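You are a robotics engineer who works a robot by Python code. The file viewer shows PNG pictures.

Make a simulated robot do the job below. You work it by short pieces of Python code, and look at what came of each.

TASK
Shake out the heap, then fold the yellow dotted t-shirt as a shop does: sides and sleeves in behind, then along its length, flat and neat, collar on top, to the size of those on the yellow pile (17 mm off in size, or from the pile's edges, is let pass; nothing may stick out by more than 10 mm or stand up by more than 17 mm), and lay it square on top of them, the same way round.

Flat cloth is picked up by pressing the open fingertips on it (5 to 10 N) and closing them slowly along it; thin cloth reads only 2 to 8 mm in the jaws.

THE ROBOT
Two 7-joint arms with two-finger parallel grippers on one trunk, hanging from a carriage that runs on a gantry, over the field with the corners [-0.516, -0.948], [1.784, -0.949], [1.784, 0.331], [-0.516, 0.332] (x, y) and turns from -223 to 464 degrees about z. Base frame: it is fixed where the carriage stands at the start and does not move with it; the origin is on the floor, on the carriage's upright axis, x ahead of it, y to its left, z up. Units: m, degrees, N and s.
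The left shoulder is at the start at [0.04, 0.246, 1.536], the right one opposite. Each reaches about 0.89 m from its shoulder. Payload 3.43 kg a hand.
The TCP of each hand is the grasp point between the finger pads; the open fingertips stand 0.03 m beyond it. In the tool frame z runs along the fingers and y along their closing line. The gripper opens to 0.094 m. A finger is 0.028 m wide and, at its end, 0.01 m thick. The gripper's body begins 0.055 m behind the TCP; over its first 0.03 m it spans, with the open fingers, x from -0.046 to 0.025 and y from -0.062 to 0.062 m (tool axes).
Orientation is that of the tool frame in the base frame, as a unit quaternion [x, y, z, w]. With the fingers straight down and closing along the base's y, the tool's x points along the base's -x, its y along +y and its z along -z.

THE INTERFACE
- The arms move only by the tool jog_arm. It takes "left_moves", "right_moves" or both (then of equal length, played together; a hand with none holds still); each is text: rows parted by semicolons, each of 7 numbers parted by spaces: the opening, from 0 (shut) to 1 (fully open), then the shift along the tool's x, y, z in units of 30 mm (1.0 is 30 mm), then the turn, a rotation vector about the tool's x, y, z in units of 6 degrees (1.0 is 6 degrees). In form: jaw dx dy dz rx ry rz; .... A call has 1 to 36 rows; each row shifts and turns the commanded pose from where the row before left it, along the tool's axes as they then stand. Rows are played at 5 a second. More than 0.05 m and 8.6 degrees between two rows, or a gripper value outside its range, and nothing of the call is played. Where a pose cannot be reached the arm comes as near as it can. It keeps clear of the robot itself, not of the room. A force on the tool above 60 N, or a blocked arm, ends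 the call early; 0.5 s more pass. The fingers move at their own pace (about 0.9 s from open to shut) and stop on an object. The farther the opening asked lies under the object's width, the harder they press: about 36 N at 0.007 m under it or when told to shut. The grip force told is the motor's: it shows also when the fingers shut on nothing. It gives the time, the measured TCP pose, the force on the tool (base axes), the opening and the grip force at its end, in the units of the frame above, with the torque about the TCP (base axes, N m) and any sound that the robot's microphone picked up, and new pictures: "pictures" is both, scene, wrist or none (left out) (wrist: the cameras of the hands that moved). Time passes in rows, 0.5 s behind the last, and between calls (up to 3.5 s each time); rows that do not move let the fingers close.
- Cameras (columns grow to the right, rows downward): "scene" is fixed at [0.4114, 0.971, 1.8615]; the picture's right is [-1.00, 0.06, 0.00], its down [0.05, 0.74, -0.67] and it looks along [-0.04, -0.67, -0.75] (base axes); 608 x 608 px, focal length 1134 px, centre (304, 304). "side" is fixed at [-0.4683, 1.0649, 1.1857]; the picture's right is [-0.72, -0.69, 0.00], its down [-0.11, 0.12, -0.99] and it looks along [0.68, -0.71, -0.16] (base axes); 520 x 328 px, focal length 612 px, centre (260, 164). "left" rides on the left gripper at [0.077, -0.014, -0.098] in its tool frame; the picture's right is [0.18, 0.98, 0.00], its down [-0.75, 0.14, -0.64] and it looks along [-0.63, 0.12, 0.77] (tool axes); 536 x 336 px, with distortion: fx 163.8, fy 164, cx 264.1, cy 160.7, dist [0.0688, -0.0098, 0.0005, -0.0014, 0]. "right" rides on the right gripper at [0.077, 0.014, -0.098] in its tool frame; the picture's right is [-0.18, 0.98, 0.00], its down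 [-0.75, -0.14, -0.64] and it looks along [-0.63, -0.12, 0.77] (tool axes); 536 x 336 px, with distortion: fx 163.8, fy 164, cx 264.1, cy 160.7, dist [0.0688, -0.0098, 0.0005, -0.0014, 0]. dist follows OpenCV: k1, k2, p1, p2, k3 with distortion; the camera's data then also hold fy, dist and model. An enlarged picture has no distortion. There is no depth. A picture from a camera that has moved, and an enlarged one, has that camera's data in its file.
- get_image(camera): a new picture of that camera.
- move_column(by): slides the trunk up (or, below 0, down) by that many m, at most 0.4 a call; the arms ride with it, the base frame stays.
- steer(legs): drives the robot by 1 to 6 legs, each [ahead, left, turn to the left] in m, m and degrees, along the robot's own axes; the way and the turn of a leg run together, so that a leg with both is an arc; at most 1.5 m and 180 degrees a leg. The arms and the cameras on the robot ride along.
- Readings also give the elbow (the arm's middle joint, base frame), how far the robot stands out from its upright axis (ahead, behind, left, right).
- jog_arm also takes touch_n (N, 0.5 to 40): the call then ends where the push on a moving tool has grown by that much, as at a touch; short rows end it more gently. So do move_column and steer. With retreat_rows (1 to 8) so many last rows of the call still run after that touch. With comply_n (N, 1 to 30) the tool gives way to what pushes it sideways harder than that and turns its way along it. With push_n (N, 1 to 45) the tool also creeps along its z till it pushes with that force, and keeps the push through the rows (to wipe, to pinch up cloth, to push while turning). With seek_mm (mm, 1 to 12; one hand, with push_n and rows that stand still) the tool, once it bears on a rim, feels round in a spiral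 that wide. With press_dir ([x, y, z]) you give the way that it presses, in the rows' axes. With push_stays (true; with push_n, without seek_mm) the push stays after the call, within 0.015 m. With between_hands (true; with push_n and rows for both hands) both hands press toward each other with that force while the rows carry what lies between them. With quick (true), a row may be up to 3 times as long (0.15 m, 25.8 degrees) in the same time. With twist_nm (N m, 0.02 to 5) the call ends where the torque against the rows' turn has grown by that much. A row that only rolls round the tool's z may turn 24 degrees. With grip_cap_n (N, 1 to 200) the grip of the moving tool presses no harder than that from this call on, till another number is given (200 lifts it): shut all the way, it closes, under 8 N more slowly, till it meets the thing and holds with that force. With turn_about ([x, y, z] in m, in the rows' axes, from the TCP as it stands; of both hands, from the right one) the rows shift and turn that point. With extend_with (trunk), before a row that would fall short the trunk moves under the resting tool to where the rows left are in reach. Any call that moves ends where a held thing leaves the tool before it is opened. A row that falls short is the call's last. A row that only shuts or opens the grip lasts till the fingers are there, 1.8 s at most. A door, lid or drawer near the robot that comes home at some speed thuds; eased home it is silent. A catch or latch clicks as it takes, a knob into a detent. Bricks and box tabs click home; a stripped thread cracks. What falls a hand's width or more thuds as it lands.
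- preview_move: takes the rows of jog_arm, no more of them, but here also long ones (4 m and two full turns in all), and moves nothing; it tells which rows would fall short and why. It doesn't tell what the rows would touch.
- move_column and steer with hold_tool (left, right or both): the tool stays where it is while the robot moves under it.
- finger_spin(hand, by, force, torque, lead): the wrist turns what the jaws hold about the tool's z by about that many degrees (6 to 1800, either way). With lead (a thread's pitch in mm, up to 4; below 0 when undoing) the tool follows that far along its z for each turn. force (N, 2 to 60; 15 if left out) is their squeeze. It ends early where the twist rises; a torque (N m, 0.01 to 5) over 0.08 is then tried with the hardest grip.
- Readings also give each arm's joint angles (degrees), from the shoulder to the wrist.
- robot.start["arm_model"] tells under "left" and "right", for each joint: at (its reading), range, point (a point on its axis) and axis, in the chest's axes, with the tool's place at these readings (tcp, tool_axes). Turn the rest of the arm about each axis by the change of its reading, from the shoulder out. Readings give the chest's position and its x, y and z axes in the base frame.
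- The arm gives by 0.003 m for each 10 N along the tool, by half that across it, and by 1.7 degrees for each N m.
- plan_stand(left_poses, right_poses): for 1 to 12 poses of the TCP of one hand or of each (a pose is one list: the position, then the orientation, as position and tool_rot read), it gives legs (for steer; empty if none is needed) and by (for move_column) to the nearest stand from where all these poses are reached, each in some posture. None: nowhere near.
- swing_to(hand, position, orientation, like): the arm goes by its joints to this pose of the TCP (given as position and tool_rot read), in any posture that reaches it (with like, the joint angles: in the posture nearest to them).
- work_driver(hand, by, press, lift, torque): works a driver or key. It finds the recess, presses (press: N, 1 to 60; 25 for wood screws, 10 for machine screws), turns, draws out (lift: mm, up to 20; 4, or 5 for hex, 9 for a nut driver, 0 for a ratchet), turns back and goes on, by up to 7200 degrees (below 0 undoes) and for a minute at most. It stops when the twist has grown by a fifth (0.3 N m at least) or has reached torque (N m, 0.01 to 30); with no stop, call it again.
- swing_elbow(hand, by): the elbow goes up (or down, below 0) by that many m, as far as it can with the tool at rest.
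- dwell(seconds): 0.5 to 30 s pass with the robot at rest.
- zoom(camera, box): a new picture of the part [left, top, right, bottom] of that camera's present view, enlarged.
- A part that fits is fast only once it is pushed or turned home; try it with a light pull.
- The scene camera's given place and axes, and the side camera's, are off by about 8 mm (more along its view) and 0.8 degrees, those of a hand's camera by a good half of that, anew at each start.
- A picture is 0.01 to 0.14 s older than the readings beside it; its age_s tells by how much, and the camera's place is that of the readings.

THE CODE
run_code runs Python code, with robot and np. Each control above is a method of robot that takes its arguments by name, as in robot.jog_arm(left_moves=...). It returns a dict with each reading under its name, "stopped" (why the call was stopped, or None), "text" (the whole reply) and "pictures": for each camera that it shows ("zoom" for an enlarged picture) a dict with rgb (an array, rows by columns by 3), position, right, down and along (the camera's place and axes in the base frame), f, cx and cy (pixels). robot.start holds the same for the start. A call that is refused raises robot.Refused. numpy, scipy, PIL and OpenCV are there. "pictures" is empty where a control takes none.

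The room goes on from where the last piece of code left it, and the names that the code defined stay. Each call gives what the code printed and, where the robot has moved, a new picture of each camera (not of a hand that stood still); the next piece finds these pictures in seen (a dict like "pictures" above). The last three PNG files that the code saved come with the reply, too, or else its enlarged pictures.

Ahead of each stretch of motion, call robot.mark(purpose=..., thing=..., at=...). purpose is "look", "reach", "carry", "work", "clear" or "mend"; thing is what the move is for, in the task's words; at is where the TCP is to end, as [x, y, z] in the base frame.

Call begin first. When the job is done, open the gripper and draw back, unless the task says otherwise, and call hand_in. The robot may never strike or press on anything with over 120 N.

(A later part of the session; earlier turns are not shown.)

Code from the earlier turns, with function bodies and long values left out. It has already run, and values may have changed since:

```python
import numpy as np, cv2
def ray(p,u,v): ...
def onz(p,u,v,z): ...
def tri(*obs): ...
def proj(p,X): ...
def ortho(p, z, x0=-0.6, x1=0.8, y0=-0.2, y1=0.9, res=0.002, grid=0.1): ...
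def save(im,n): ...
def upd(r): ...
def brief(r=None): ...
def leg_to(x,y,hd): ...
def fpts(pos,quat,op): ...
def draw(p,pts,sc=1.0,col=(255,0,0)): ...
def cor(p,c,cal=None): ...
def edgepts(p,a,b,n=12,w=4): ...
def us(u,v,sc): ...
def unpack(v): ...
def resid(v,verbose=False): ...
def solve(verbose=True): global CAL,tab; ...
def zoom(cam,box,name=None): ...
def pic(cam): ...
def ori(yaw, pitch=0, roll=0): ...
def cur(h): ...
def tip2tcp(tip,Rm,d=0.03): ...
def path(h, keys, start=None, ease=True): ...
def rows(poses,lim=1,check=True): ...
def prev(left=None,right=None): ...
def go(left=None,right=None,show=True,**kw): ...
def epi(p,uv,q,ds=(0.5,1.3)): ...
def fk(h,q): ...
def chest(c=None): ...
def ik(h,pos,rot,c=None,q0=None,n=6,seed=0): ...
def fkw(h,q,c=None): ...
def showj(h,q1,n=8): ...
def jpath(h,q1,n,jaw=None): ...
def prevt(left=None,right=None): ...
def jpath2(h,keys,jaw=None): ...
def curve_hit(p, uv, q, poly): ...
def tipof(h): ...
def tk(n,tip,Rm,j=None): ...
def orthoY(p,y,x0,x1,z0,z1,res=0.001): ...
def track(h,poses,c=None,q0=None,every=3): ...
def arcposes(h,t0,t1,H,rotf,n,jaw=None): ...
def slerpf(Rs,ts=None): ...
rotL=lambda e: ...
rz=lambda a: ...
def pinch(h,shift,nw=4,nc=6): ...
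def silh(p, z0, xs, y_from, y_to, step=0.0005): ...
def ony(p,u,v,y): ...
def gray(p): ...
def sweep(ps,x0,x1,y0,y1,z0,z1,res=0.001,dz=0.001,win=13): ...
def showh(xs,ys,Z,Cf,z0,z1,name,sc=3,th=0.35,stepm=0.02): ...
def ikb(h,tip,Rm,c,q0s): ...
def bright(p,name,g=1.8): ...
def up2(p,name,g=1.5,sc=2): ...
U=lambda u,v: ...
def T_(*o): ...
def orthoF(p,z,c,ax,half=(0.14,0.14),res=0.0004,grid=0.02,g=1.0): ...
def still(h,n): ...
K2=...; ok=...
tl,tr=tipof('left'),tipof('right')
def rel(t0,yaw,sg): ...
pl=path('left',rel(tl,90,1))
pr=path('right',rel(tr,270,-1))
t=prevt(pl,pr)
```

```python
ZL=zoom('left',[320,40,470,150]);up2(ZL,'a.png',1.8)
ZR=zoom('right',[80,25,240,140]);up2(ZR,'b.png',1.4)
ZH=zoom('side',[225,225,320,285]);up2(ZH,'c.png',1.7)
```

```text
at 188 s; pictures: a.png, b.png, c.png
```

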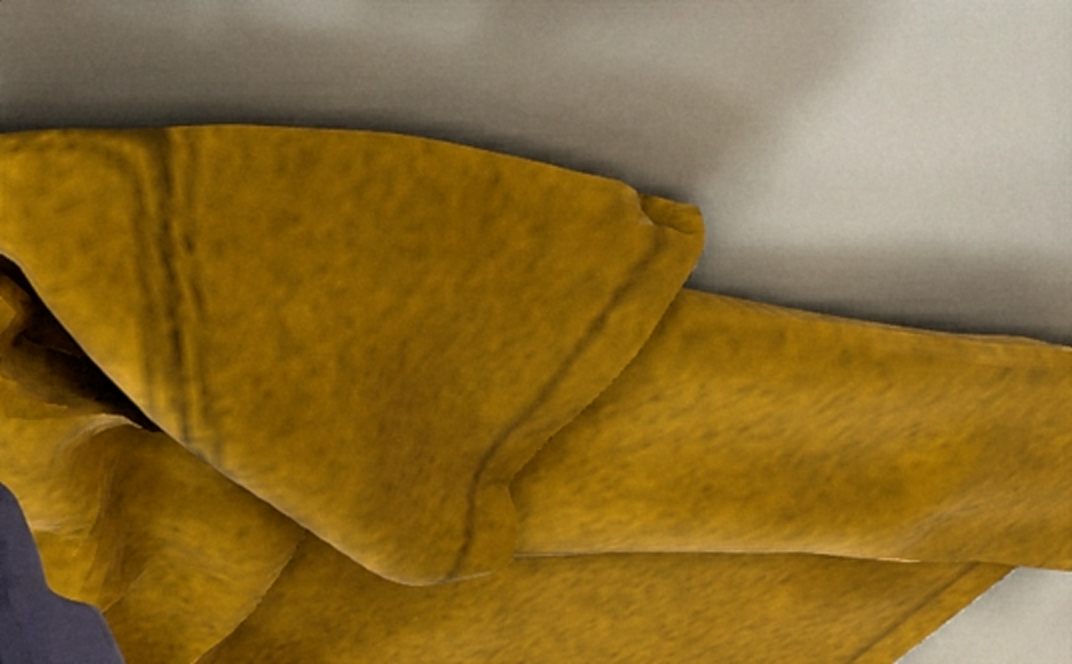

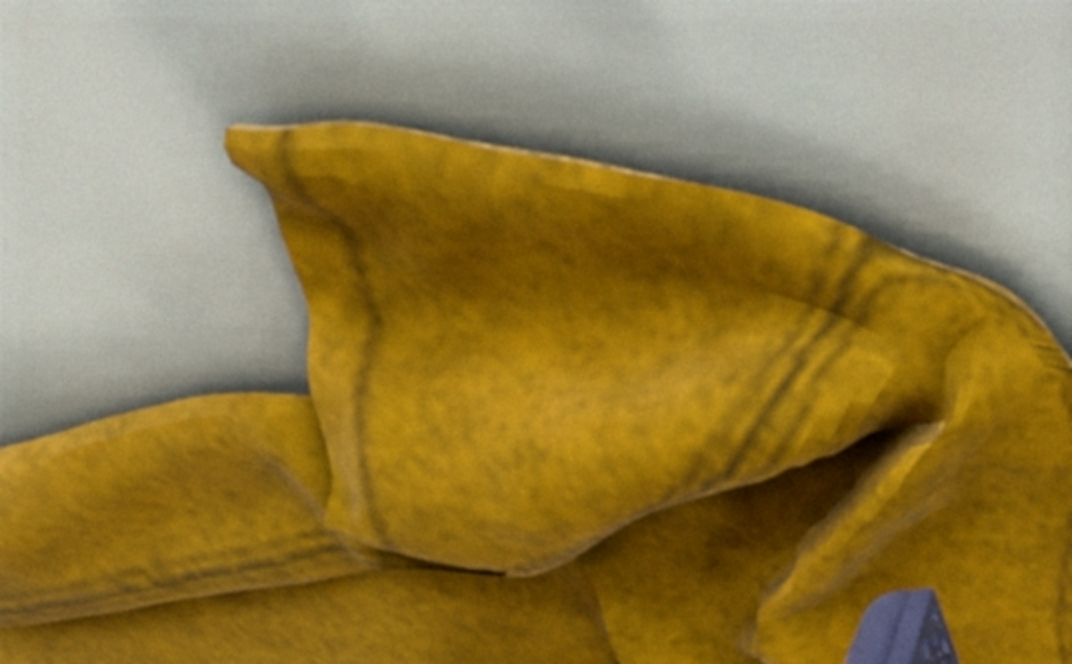

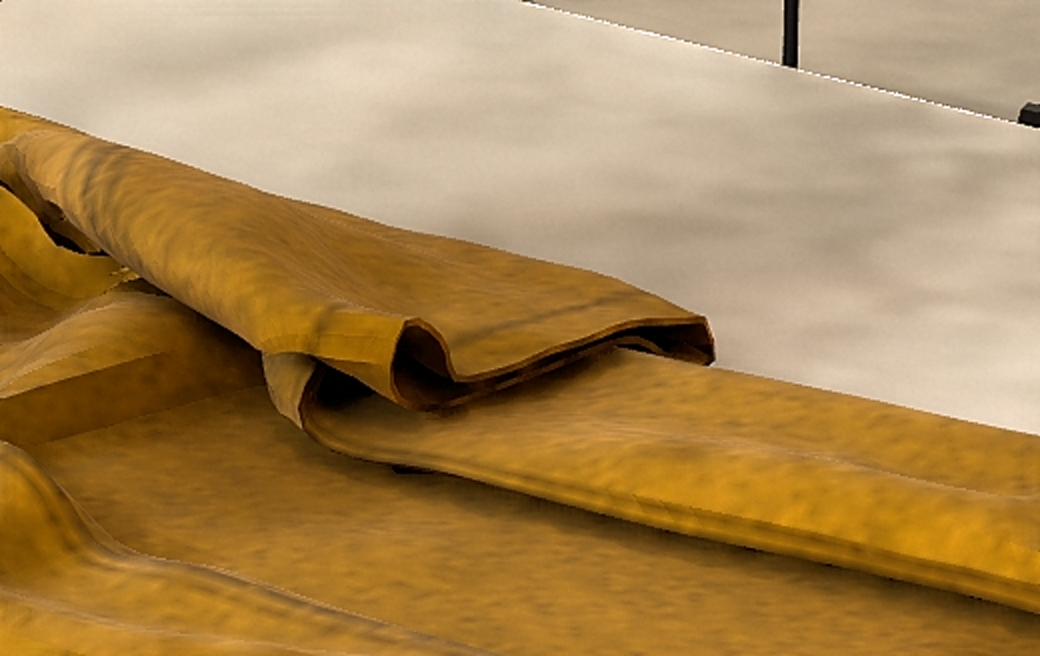

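```python
print('near tip',T_((ZL,*U(700,208)),(ZH,*U(712,362))),T_((ZL,*U(700,235)),(ZH,*U(706,318))))
print('near edge',[np.round(onz(ZL,*U(*uv),0.806),4).tolist() for uv in((625,185),(530,160),(400,135))],'body',np.round(onz(ZL,*U(690,290),0.806),4))
print('far edge',[np.round(onz(ZR,*U(*uv),0.807),4).tolist() for uv in((226,130),(350,120),(480,142),(650,172))])
RLg=ori(180,0,-2.5);RRg=ori(168,0,2.5)
gL=np.array([0.335,0.163,0.807]);gR=np.array([0.374,0.4165,0.807])
pl=path('left',[tk(11,[0.37,0.16,0.88],ori(165,0,-2),0.36),tk(4,gL+[0,0,0.03],RLg,0.36),tk(3,gL,RLg,0.36)])
pr=path('right',[tk(11,[0.40,0.41,0.88],ori(187,0,2),0.4),tk(4,gR+[0,0,0.03],RRg,0.4),tk(3,gR,RRg,0.4)])
pl2=path('left',[tk(6,[0.385,0.10,0.86],ori(205,0,-10)),tk(7,[0.445,0.045,0.815],ori(232,0,-20))],start=pl[-1][:2]);pr2=path('right',[tk(6,[0.41,0.455,0.85],ori(148,0,10)),tk(7,[0.445,0.50,0.815],ori(128,0,20))],start=pr[-1][:2])
print(prevt(pl+pl2[1:],pr+pr2[1:]))
```

```text
near tip ([0.3063, 0.1688, 0.803], [0.0007, 0.0007]) ([0.3077, 0.1713, 0.8109], [0.0009, 0.0009])
near edge [[0.3303, 0.1663, 0.806], [0.3558, 0.1652, 0.806], [0.3878, 0.1653, 0.806]] body [0.2949 0.1845 0.806 ]
far edge [[0.3508, 0.4262, 0.807], [0.3789, 0.423, 0.807], [0.4036, 0.4147, 0.807], [0.4363, 0.4033, 0.807]]
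every row is in reach
at 188 s; pictures: scene, side
```

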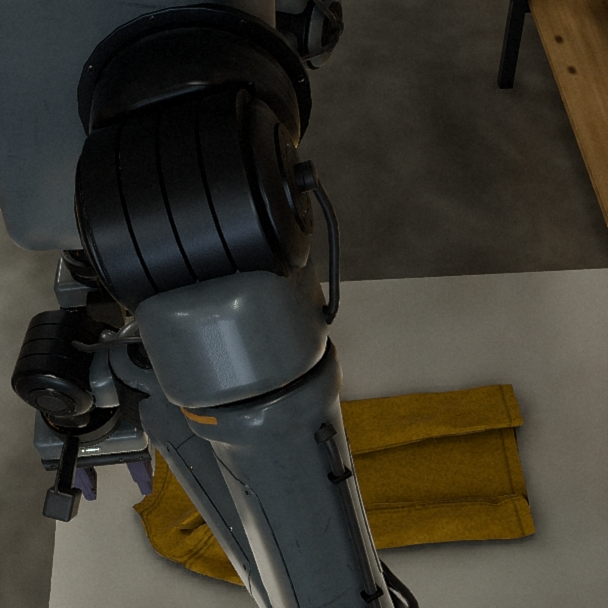

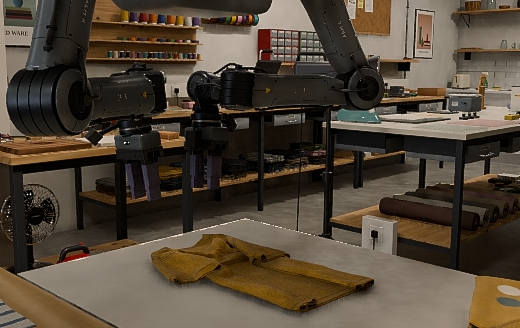

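```python
RLg=ori(180,0,-8);RRg=ori(168,0,2.5)
gL=np.array([0.331,0.1675,0.808]);gR=np.array([0.373,0.418,0.807])
pl=path('left',[tk(11,[0.37,0.16,0.88],ori(165,0,-5),0.33),tk(4,gL+[0,-0.003,0.03],RLg,0.33),tk(3,gL,RLg,0.33)])
pr=path('right',[tk(11,[0.40,0.41,0.88],ori(187,0,2),0.4),tk(4,gR+[0,0,0.03],RRg,0.4),tk(3,gR,RRg,0.4)])
t=prevt(pl,pr);print(t);_=rows(pl),rows(pr)
if t.startswith('every'):
    robot.mark(purpose='mend',thing='both sleeves of the t-shirt, fallen outward',at=[float(v) for v in pr[-1][0]])
    r=go(pl,pr,show=False)
    pl=pinch('left',[0,0.0145,0],nw=3,nc=6);pr=pinch('right',[-0.0037,-0.0175,0],nw=3,nc=6)
    r=go(pl,pr,push_n=6);print(tipof('left'),tipof('right'))
    ZL2=zoom('left',[200,70,340,170]);ZR2=zoom('right',[190,70,330,170]);ZH2=zoom('side',[150,215,330,310]);bright(ZL2,'a.png',1.7);bright(ZR2,'b.png',1.4);up2(ZH2,'c.png',1.7)
```

```text
every row is in reach
Traceback (most recent call last):
  File "code90", line 6, in <module>
    t=prevt(pl,pr);print(t);_=rows(pl),rows(pr)
                                       ~~~~^^^^
  File "code13", line 30, in rows
    if check: assert np.linalg.norm(d)<=0.0498*lim and np.linalg.norm(w)<=8.55*lim,(len(out),np.linalg.norm(d),np.linalg.norm(w))
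                     ^^^^^^^^^^^^^^^^^^^^^^^^^^^^^^^^^^^^^^^^^^^^^^^^^^^^^^^^^^^^^
AssertionError: (4, np.float64(0.015910937516789576), np.float64(8.773519090310348))
at 188 s; pictures: scene, side
```

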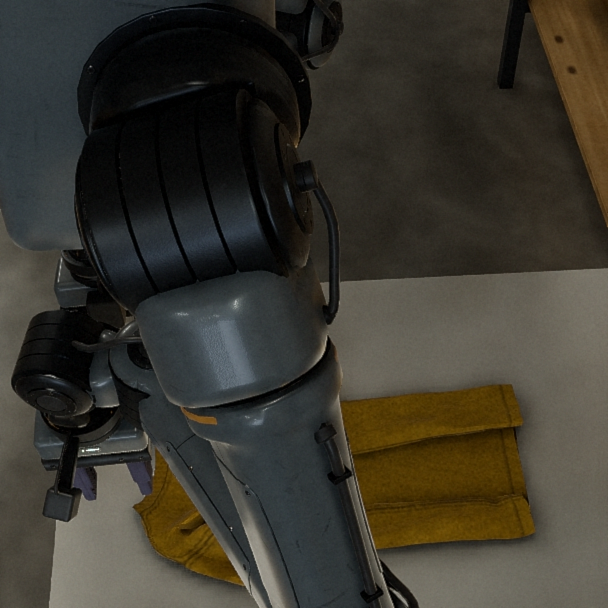

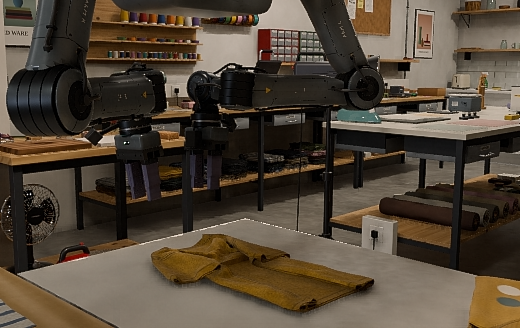

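```python
pl=path('left',[tk(13,[0.37,0.16,0.88],ori(165,0,-5),0.33),tk(4,gL+[0,-0.003,0.03],RLg,0.33),tk(3,gL,RLg,0.33)])
pr=path('right',[tk(13,[0.40,0.41,0.88],ori(187,0,2),0.4),tk(4,gR+[0,0,0.03],RRg,0.4),tk(3,gR,RRg,0.4)])
t=prevt(pl,pr);print(t);_=rows(pl),rows(pr)
if t.startswith('every'):
    robot.mark(purpose='mend',thing='both sleeves of the t-shirt, fallen outward',at=[float(v) for v in pr[-1][0]])
    r=go(pl,pr,show=False)
    pl=pinch('left',[0,0.0145,0],nw=3,nc=6);pr=pinch('right',[-0.0037,-0.0175,0],nw=3,nc=6)
    r=go(pl,pr,push_n=6);print(tipof('left'),tipof('right'))
    ZL2=zoom('left',[200,70,340,170]);ZR2=zoom('right',[190,70,330,170]);ZH2=zoom('side',[150,215,330,310]);bright(ZL2,'a.png',1.7);bright(ZR2,'b.png',1.4);up2(ZH2,'c.png',1.7)
```

```text
every row is in reach
stopped None t 195.6
left [0.3312, 0.1781, 0.8328] [0.997, 0.002, -0.001, -0.072] F [-0.2, -0.8, 6.0] open 0.0028 7.6 q [-16.0, 35.3, -52.1, 111.0, -25.5, -63.7, 84.4]
right [0.3697, 0.4026, 0.832] [0.994, -0.107, -0.002, 0.022] F [0.0, 3.1, 4.8] open 0.0032 6.4 q [-8.2, 41.7, -69.8, 113.0, -14.7, -67.8, 100.9]
base [0.4647, 0.2806, 179.9] chest [0.4625, 0.2796, 1.4409]
["left joints allow a turn about the tool's z of: [340.0, -170.0]", "right joints allow a turn about the tool's z of: [180.0, -360.0]", 'stops so far: 1']
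[0.33113149 0.18241038 0.80311135] [0.36943947 0.40130072 0.80202928]
at 196 s; pictures: scene, right, left, side, a.png, b.png, c.png
```

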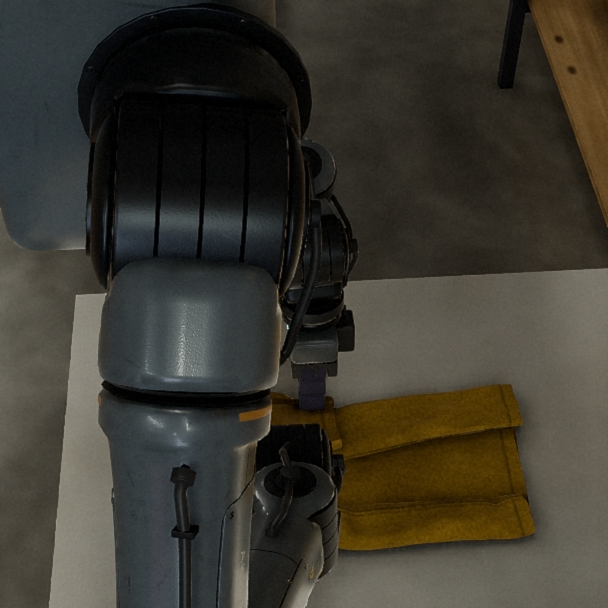

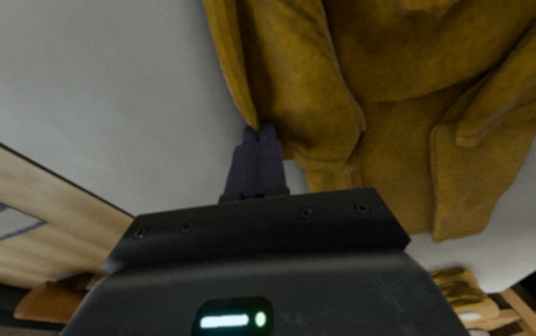

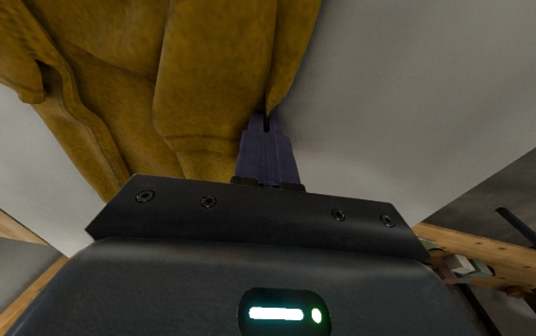

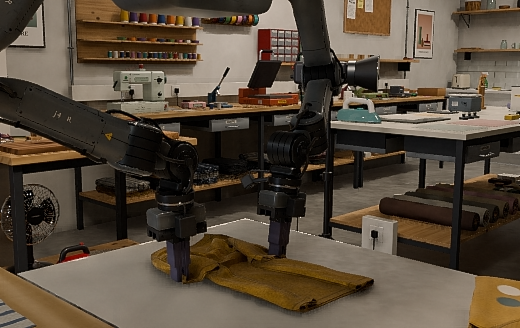

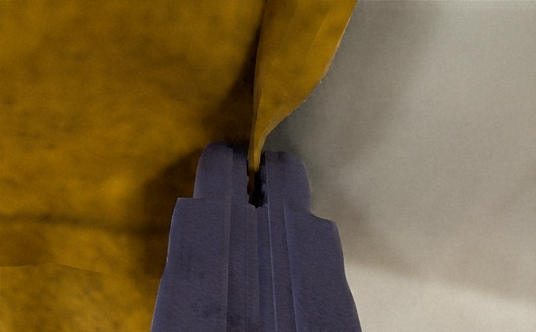

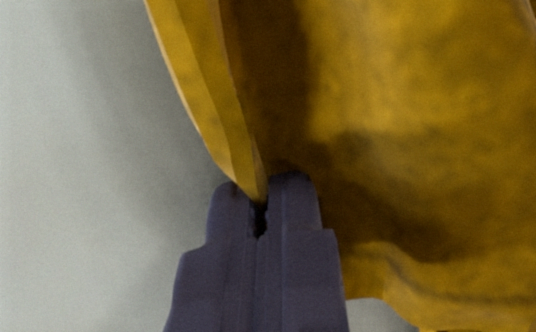

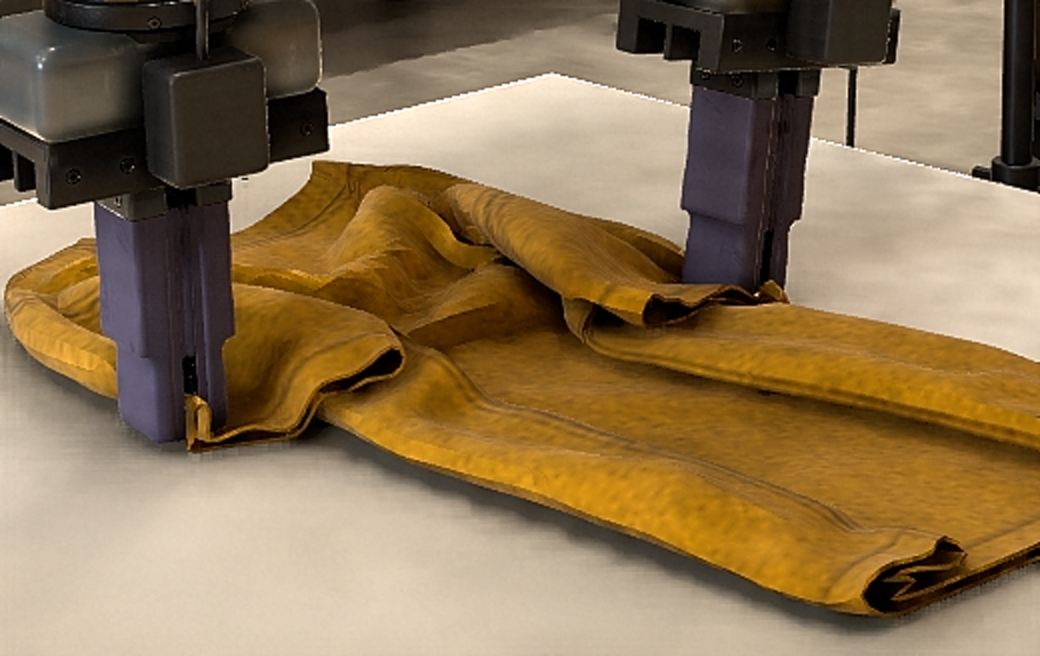

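```python
pl=path('left',[tk(4,[0.35,0.15,0.86],ori(192,0,-10)),tk(5,[0.41,0.075,0.875],ori(218,0,-15)),tk(5,[0.445,0.048,0.818],ori(230,0,-20))])
pr=path('right',[tk(4,[0.382,0.425,0.855],ori(158,0,6)),tk(5,[0.42,0.475,0.875],ori(140,0,14)),tk(5,[0.445,0.496,0.818],ori(130,0,20))])
t=prevt(pl,pr);print(t);_=rows(pl),rows(pr)
if t.startswith('every'):
    robot.mark(purpose='mend',thing='the t-shirt: draw both sleeves out to smooth the back',at=[float(v) for v in pr[-1][0]])
    r=go(pl,pr)
    ZH2=zoom('side',[90,200,390,328]);up2(ZH2,'c.png',1.7)
```

```text
every row is in reach
stopped None t 198.9
left [0.4537, 0.0415, 0.8458] [0.893, 0.416, -0.075, -0.152] F [-0.8, 0.9, -0.2] open 0.0028 7.0 q [-48.7, 55.6, -50.4, 115.3, 25.2, -27.2, 100.7]
right [0.4522, 0.5029, 0.8448] [0.892, -0.416, -0.076, 0.158] F [0.4, -0.8, 1.8] open 0.0028 5.8 q [-23.2, 60.0, -82.8, 114.5, 36.9, -31.3, 108.1]
base [0.4647, 0.2806, 179.9] chest [0.4624, 0.2797, 1.4406]
["left joints allow a turn about the tool's z of: [280.0, -80.0]", "right joints allow a turn about the tool's z of: [70.0, -300.0]", 'stops so far: 1']
at 199 s; pictures: scene, right, left, side, c.png
```

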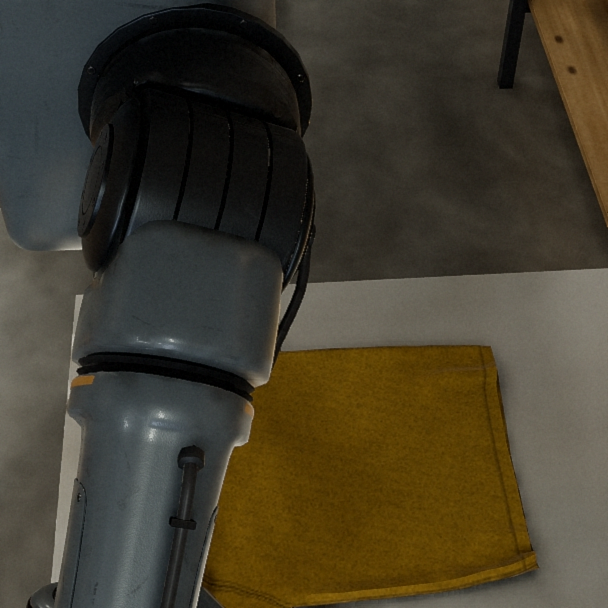

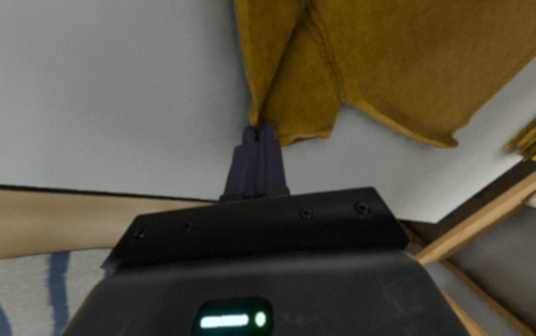

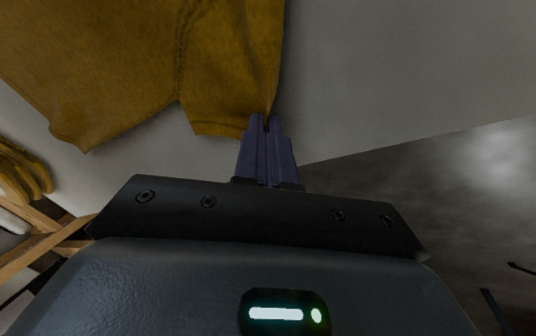

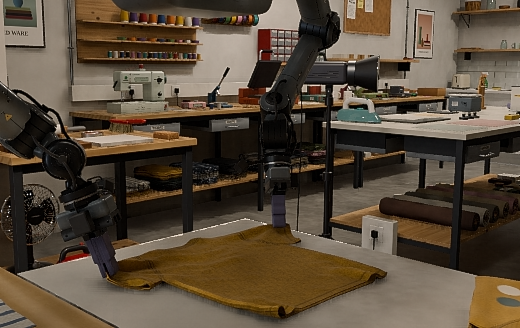

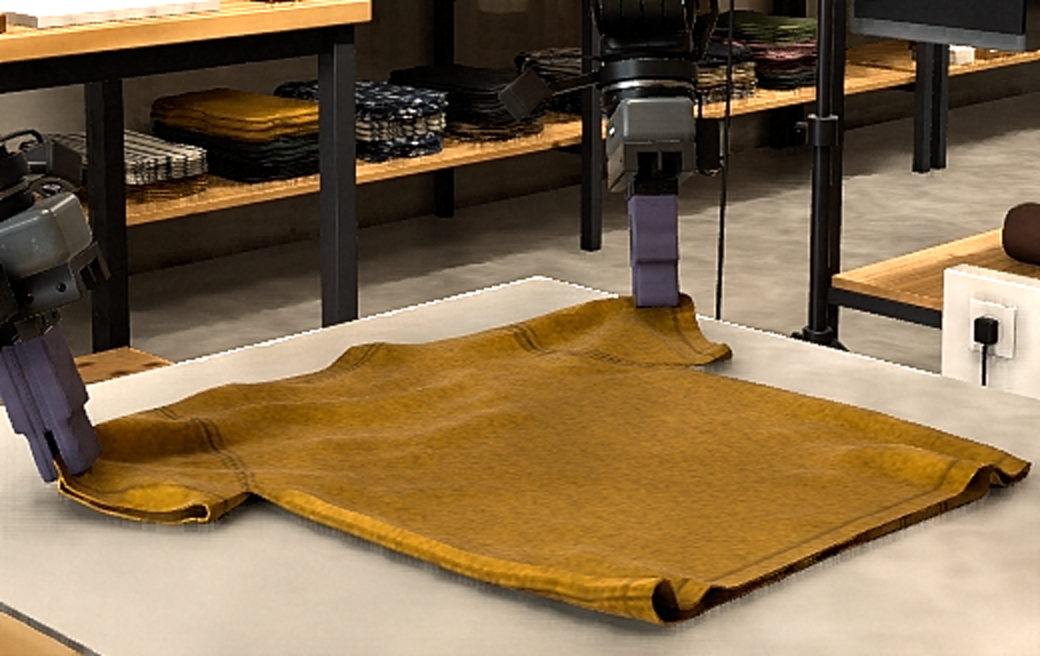

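```python
tl,tr=tipof('left'),tipof('right');RL0=cur('left')[1];RR0=cur('right')[1]
wl=np.array([0.6,-0.8,0]);wr=np.array([0.6,0.8,0])
pl=path('left',[tk(2,tl,RL0,0.2),tk(1,tl+0.002*wl-[0,0,0.002],RL0,0.2),tk(3,tl+0.03*wl-[0,0,0.002],RL0,0.2),tk(9,[0.30,0.08,0.92],ori(245,0,-5),0.38)])
pr=path('right',[tk(2,tr,RR0,0.2),tk(1,tr+0.002*wr-[0,0,0.002],RR0,0.2),tk(3,tr+0.03*wr-[0,0,0.002],RR0,0.2),tk(9,[0.30,0.46,0.92],ori(165,0,0),0.4)])
t=prevt(pl,pr);print(t);_=rows(pl),rows(pr)
if t.startswith('every'):
    robot.mark(purpose='clear',thing='both sleeves of the t-shirt',at=[float(v) for v in pr[-1][0]])
    r=go(pl,pr,show=False)
    robot.mark(purpose='reach',thing='the near sleeve and hem corner of the t-shirt',at=[0.43,0.05,0.833])
    r=upd(robot.steer(legs=[leg_to(0.29,-0.12,90)]));brief(r)
    SC=zoom('scene',[80,230,580,608]);save(ortho(SC,0.807,0.05,0.62,-0.02,0.47,0.0006,0.05),'a.png')
    ZH2=zoom('side',[90,200,390,328]);up2(ZH2,'c.png',1.2)
```

```text
right hand would fall short: row 15 (row 15: joint 5, 7 at its end (1 is at the shoulder); short by 0.016 m and 3.0 degrees; another posture of the arm reaches the last pose; with extend_with the robot looks for a place from which the rows are in reach)
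at 199 s; pictures: scene, side
```

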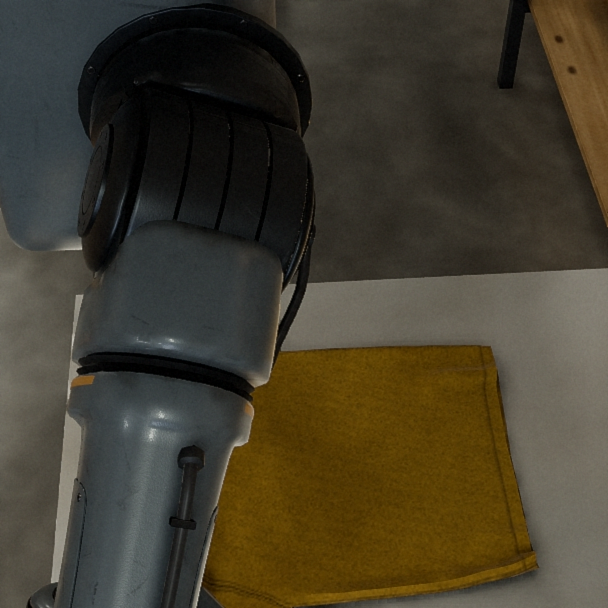

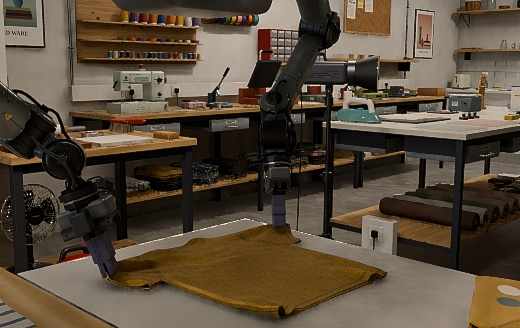

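```python
ok=None
for pe,oe in(([0.32,0.43,0.92],(215,0,0)),([0.34,0.44,0.92],(200,0,0)),([0.36,0.42,0.92],(210,0,5)),([0.40,0.44,0.92],(200,0,10))):
    pl=path('left',[tk(2,tl,RL0,0.2),tk(1,tl+0.002*wl-[0,0,0.002],RL0,0.2),tk(3,tl+0.03*wl-[0,0,0.002],RL0,0.2),tk(14,[0.26,0.11,0.92],ori(265,0,0),0.38)])
    pr=path('right',[tk(2,tr,RR0,0.2),tk(1,tr+0.002*wr-[0,0,0.002],RR0,0.2),tk(3,tr+0.03*wr-[0,0,0.002],RR0,0.2),tk(14,pe,ori(*oe),0.4)])
    t=prevt(pl,pr);print(t)
    if t.startswith('every'): ok=1;break
_=rows(pl),rows(pr)
if ok:
    robot.mark(purpose='clear',thing='both sleeves of the t-shirt',at=[float(v) for v in pr[-1][0]])
    r=go(pl,pr,show=False)
    robot.mark(purpose='reach',thing='the near sleeve and hem corner of the t-shirt',at=[0.43,0.05,0.833])
    r=upd(robot.steer(legs=[leg_to(0.29,-0.12,90)]));brief(r)
    SC=zoom('scene',[80,230,580,608]);save(ortho(SC,0.807,0.05,0.62,-0.02,0.47,0.0006,0.05),'a.png')
    ZH2=zoom('side',[90,200,390,328]);up2(ZH2,'c.png',1.2)
```

```text
every row is in reach
Traceback (most recent call last):
  File "code94", line 8, in <module>
    _=rows(pl),rows(pr)
               ~~~~^^^^
  File "code13", line 30, in rows
    if check: assert np.linalg.norm(d)<=0.0498*lim and np.linalg.norm(w)<=8.55*lim,(len(out),np.linalg.norm(d),np.linalg.norm(w))
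                     ^^^^^^^^^^^^^^^^^^^^^^^^^^^^^^^^^^^^^^^^^^^^^^^^^^^^^^^^^^^^^
AssertionError: (12, np.float64(0.020508411052792847), np.float64(8.553221399130724))
at 199 s; pictures: scene, side
```

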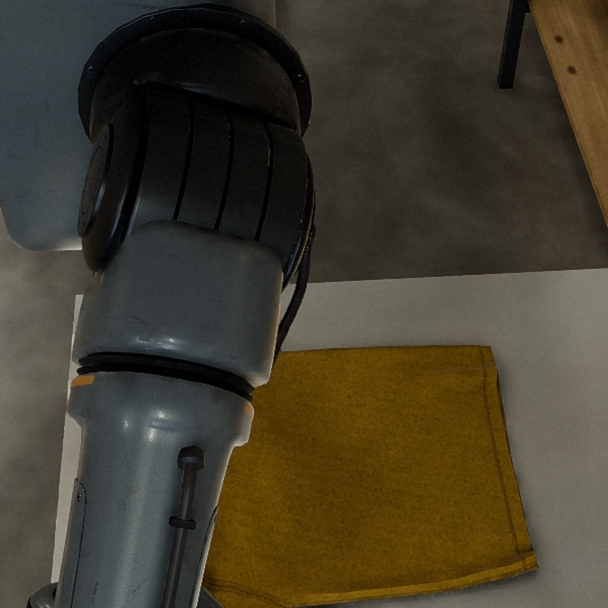

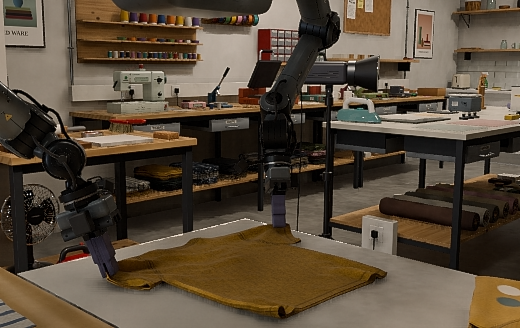

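```python
pl=path('left',[tk(2,tl,RL0,0.2),tk(1,tl+0.002*wl-[0,0,0.002],RL0,0.2),tk(3,tl+0.03*wl-[0,0,0.002],RL0,0.2),tk(15,[0.26,0.11,0.92],ori(265,0,0),0.38)])
pr=path('right',[tk(2,tr,RR0,0.2),tk(1,tr+0.002*wr-[0,0,0.002],RR0,0.2),tk(3,tr+0.03*wr-[0,0,0.002],RR0,0.2),tk(15,pe,ori(*oe),0.4)])
t=prevt(pl,pr);print(t);_=rows(pl),rows(pr)
if t.startswith('every'):
    robot.mark(purpose='clear',thing='both sleeves of the t-shirt',at=[float(v) for v in pr[-1][0]])
    r=go(pl,pr,show=False)
    robot.mark(purpose='reach',thing='the near sleeve and hem corner of the t-shirt',at=[0.43,0.05,0.833])
    r=upd(robot.steer(legs=[leg_to(0.29,-0.12,90)]));brief(r)
    SC=zoom('scene',[80,230,580,608]);save(ortho(SC,0.807,0.05,0.62,-0.02,0.47,0.0006,0.05),'a.png')
    ZH2=zoom('side',[90,200,390,328]);up2(ZH2,'c.png',1.2)
```

```text
every row is in reach
stopped None t 213.8
left [0.1189, 0.0775, 0.9502] [0.999, -0.042, 0.003, 0.001] F [0.1, 0.4, -1.0] open 0.0367 0.2 q [-36.2, -5.0, -0.2, 129.3, -50.3, -95.0, 132.5]
right [0.4382, 0.0188, 0.9492] [0.89, -0.456, 0.002, 0.0] F [0.4, 1.5, -0.1] open 0.0378 0.0 q [45.8, 35.7, -104.5, 130.4, -83.6, -53.4, 151.0]
base [0.29, -0.1281, 90.1] chest [0.2896, -0.1245, 1.4404]
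at 214 s; pictures: scene, right, left, side, a.png, c.png
```

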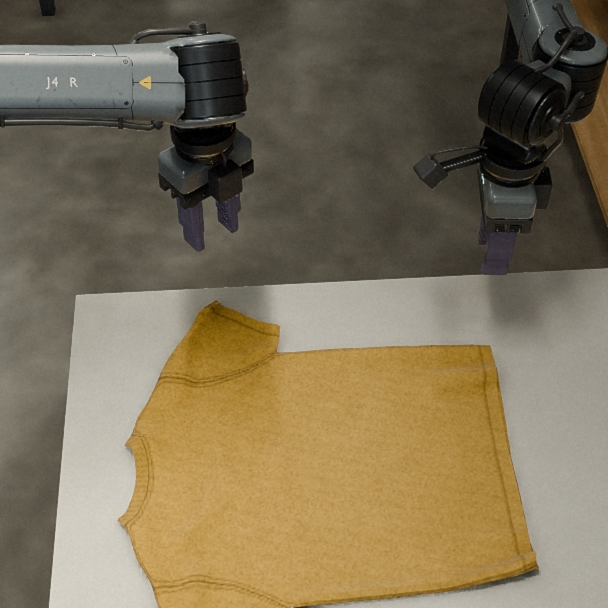

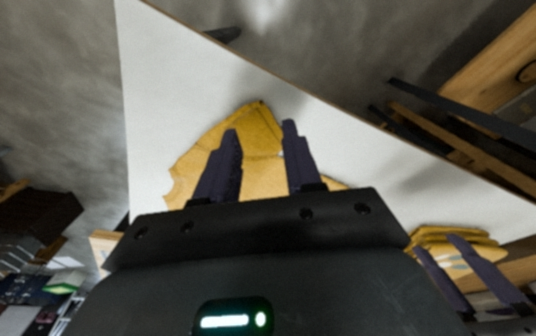

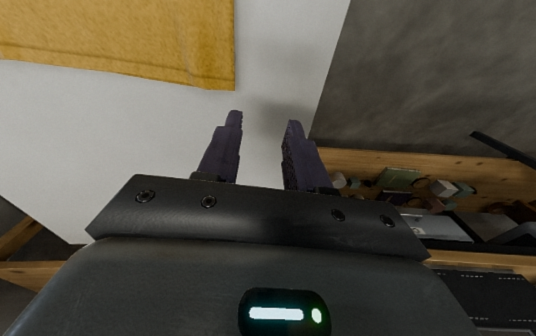

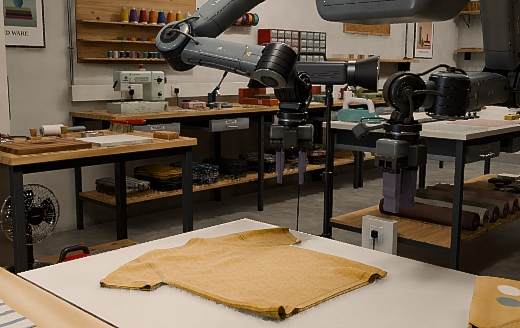

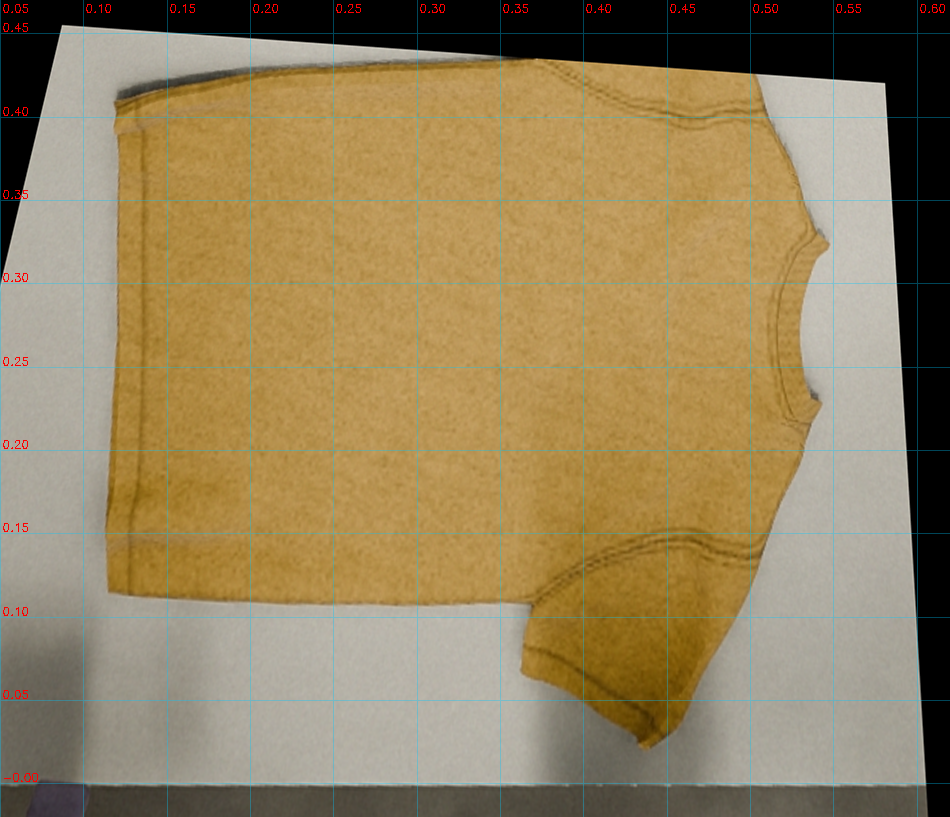

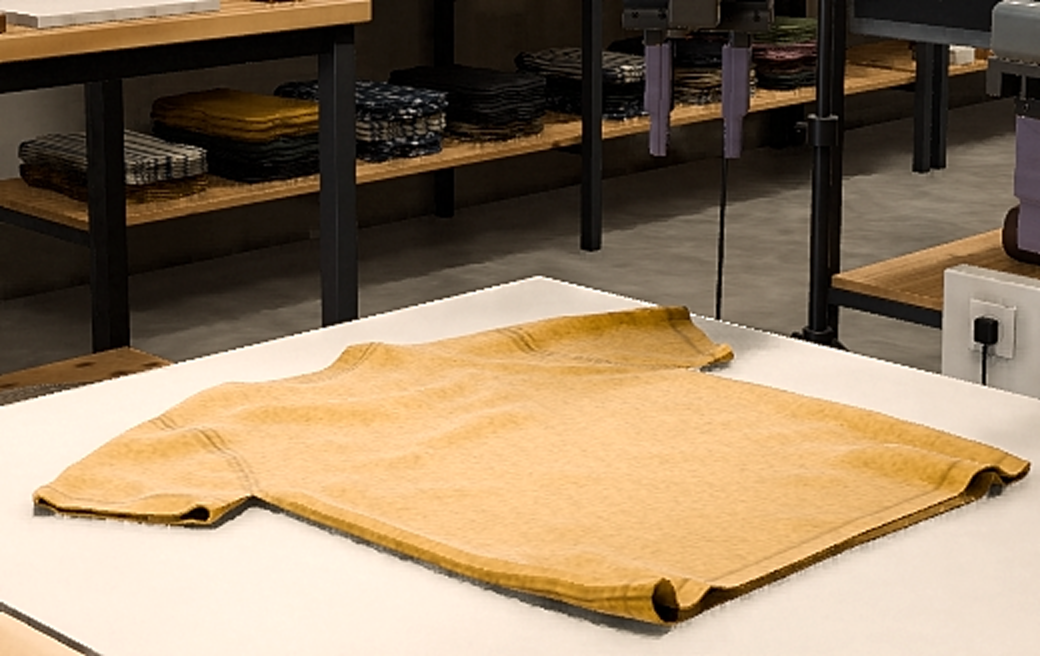

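```python
nR=np.array([0.515,0.857,0]);RLg=ori(180,0,-2.5);RRg=ori(149,0,-2.5)
gL=np.array([0.132,0.118,0.807]);gR=np.array([0.4195,0.0325,0.807])+0.007*nR
def nearfold(tl,tr,yl,yr,xl,xr,start=(None,None),tilt=(40,33)):
    ml=(tl[1]+yl)/2;mr=(tr[1]+yr)/2;rr=yr-mr;rl=yl-ml
    a=path('left',[tk(4,[tl[0],tl[1]+0.3*rl,0.828],ori(180,0,6)),tk(5,[xl,ml,0.808+0.9*rl],ori(180,0,0.5*tilt[0])),tk(5,[xl,ml+0.6*rl,0.808+0.62*rl],ori(180,0,0.85*tilt[0])),tk(5,[xl,yl,0.822],ori(180,0,tilt[0]))],start=start[0])
    b=path('right',[tk(4,[tr[0],tr[1]+0.37*rr,0.868],ori(158,-4,4)),tk(5,[(tr[0]+xr)/2,mr-0.005,0.906],ori(178,-8,0.4*tilt[1])),tk(5,[xr,mr+0.55*rr,0.868],ori(198,-4,0.75*tilt[1])),tk(5,[xr,yr,0.83],ori(211,0,tilt[1]))],start=start[1])
    return a,b
pl=path('left',[tk(6,gL+[0,0,0.03],RLg,0.38),tk(3,gL,RLg,0.38)]);pr=path('right',[tk(6,gR+[0,0,0.03],RRg,0.4),tk(3,gR,RRg,0.4)])
for tilt in((40,33),(32,26),(26,22)):
    a,b=nearfold(gL+[0,0.017,0],gR+0.018*nR,0.216,0.311,0.129,0.428,(pl[-1][:2],pr[-1][:2]),tilt)
    print(tilt,prevt(pl+a[1:],pr+b[1:]))
```

```text
(40, 33) right hand would fall short: row 27, 28 (row 27: joint 3 at its end (1 is at the shoulder); short by 0.014 m and 3.0 degrees; another posture of the arm reaches the last pose; with extend_with the robot looks for a place from which the rows are in reach)
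(32, 26) every row is in reach
(26, 22) every row is in reach
at 214 s; pictures: scene, side
```

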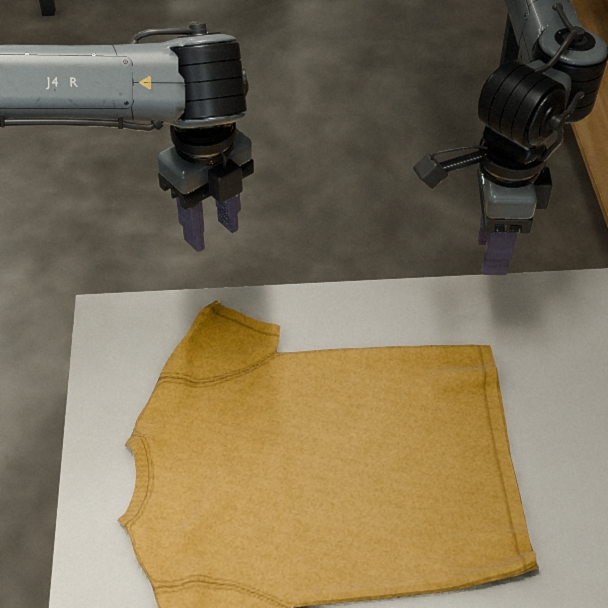

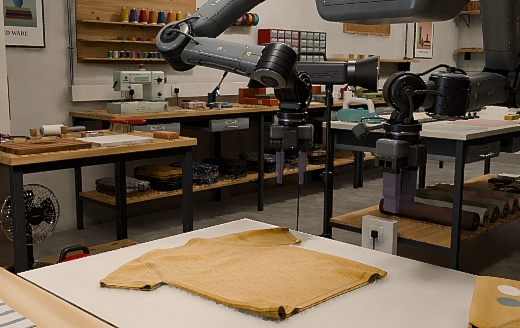

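```python
ZA=zoom('scene',[180,280,300,400],'a.png');ZR=zoom('right',[215,85,315,175],'b.png');ZL=zoom('left',[130,20,260,110]);save(ortho(ZL,0.807,0.09,0.21,0.08,0.2,0.0003,0.02),'c.png')
```

```text
at 214 s; pictures: a.png, b.png, c.png
```

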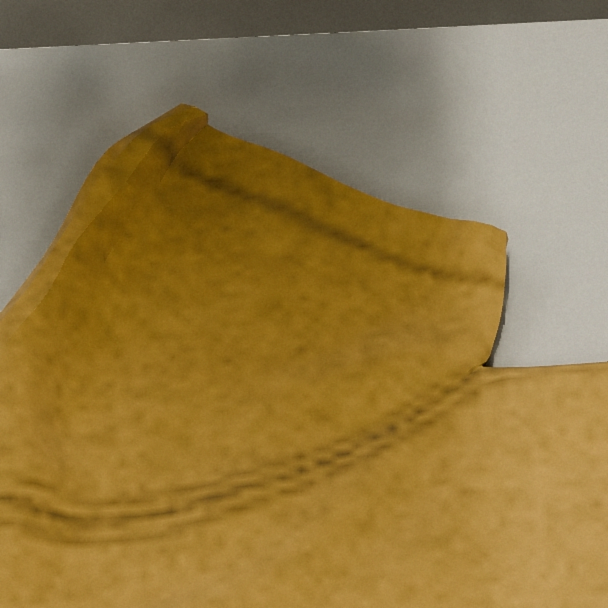

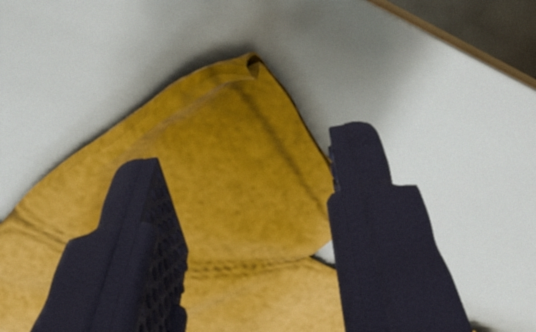

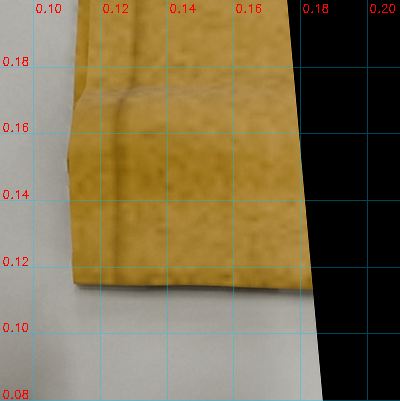

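```python
print('cuff',[np.round(onz(ZR,*uv,0.804),4).tolist() for uv in((252,54),(290,100),(325,155))],T_((ZA,187,103),(ZR,247,62)))
gL=np.array([0.130,0.1195,0.807]);gR=np.array([0.4165,0.036,0.807])+0.007*nR
pl=path('left',[tk(6,gL+[0,0,0.03],RLg,0.38),tk(3,gL,RLg,0.38)]);pr=path('right',[tk(6,gR+[0,0,0.03],RRg,0.42),tk(3,gR,RRg,0.42)])
r=go(pl,pr,show=False)
ZR2=zoom('right',[190,70,340,190]);bright(ZR2,'c.png',1.0)
pl=pinch('left',[0,0.018,0],nw=3,nc=6);pr=pinch('right',nR*0.0195,nw=3,nc=6)
r=go(pl,pr,push_n=6);print(tipof('left'),tipof('right'))
ZL2=zoom('left',[200,70,340,170]);ZR2=zoom('right',[190,70,330,170]);save(np.hstack([ZL2['rgb'],ZR2['rgb']]),'b.png')
SC=zoom('scene',[80,230,580,608]);save(ortho(SC,0.807,0.05,0.62,-0.02,0.47,0.0006,0.05),'a.png')
```

```text
cuff [[0.4376, 0.0264, 0.804], [0.4156, 0.037, 0.804], [0.3903, 0.0531, 0.804]] ([0.4378, 0.0267, 0.8134], [0.0015, 0.0015])
stopped None t 219.4
left [0.1296, 0.1364, 0.833] [1.0, 0.001, -0.001, -0.024] F [0.1, -0.2, 6.6] open 0.0032 10.1 q [-18.2, 18.6, -23.8, 103.7, -29.3, -75.1, 147.5]
right [0.4287, 0.0575, 0.8317] [0.963, -0.268, 0.005, -0.02] F [-0.1, -2.7, 6.4] open 0.0038 36.2 q [47.8, 31.3, -117.8, 107.2, -47.6, -50.2, 97.5]
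base [0.2898, -0.1282, 90.1] chest [0.2892, -0.1247, 1.4409]
["left joints allow a turn about the tool's z of: [360.0, -120.0]", "right joints allow a turn about the tool's z of: [260.0, -290.0]", 'stops so far: 1']
[0.1295386  0.13783911 0.8030346 ] [0.42931073 0.05857561 0.80172551]
at 219 s; pictures: scene, right, left, side, c.png, b.png, a.png
```

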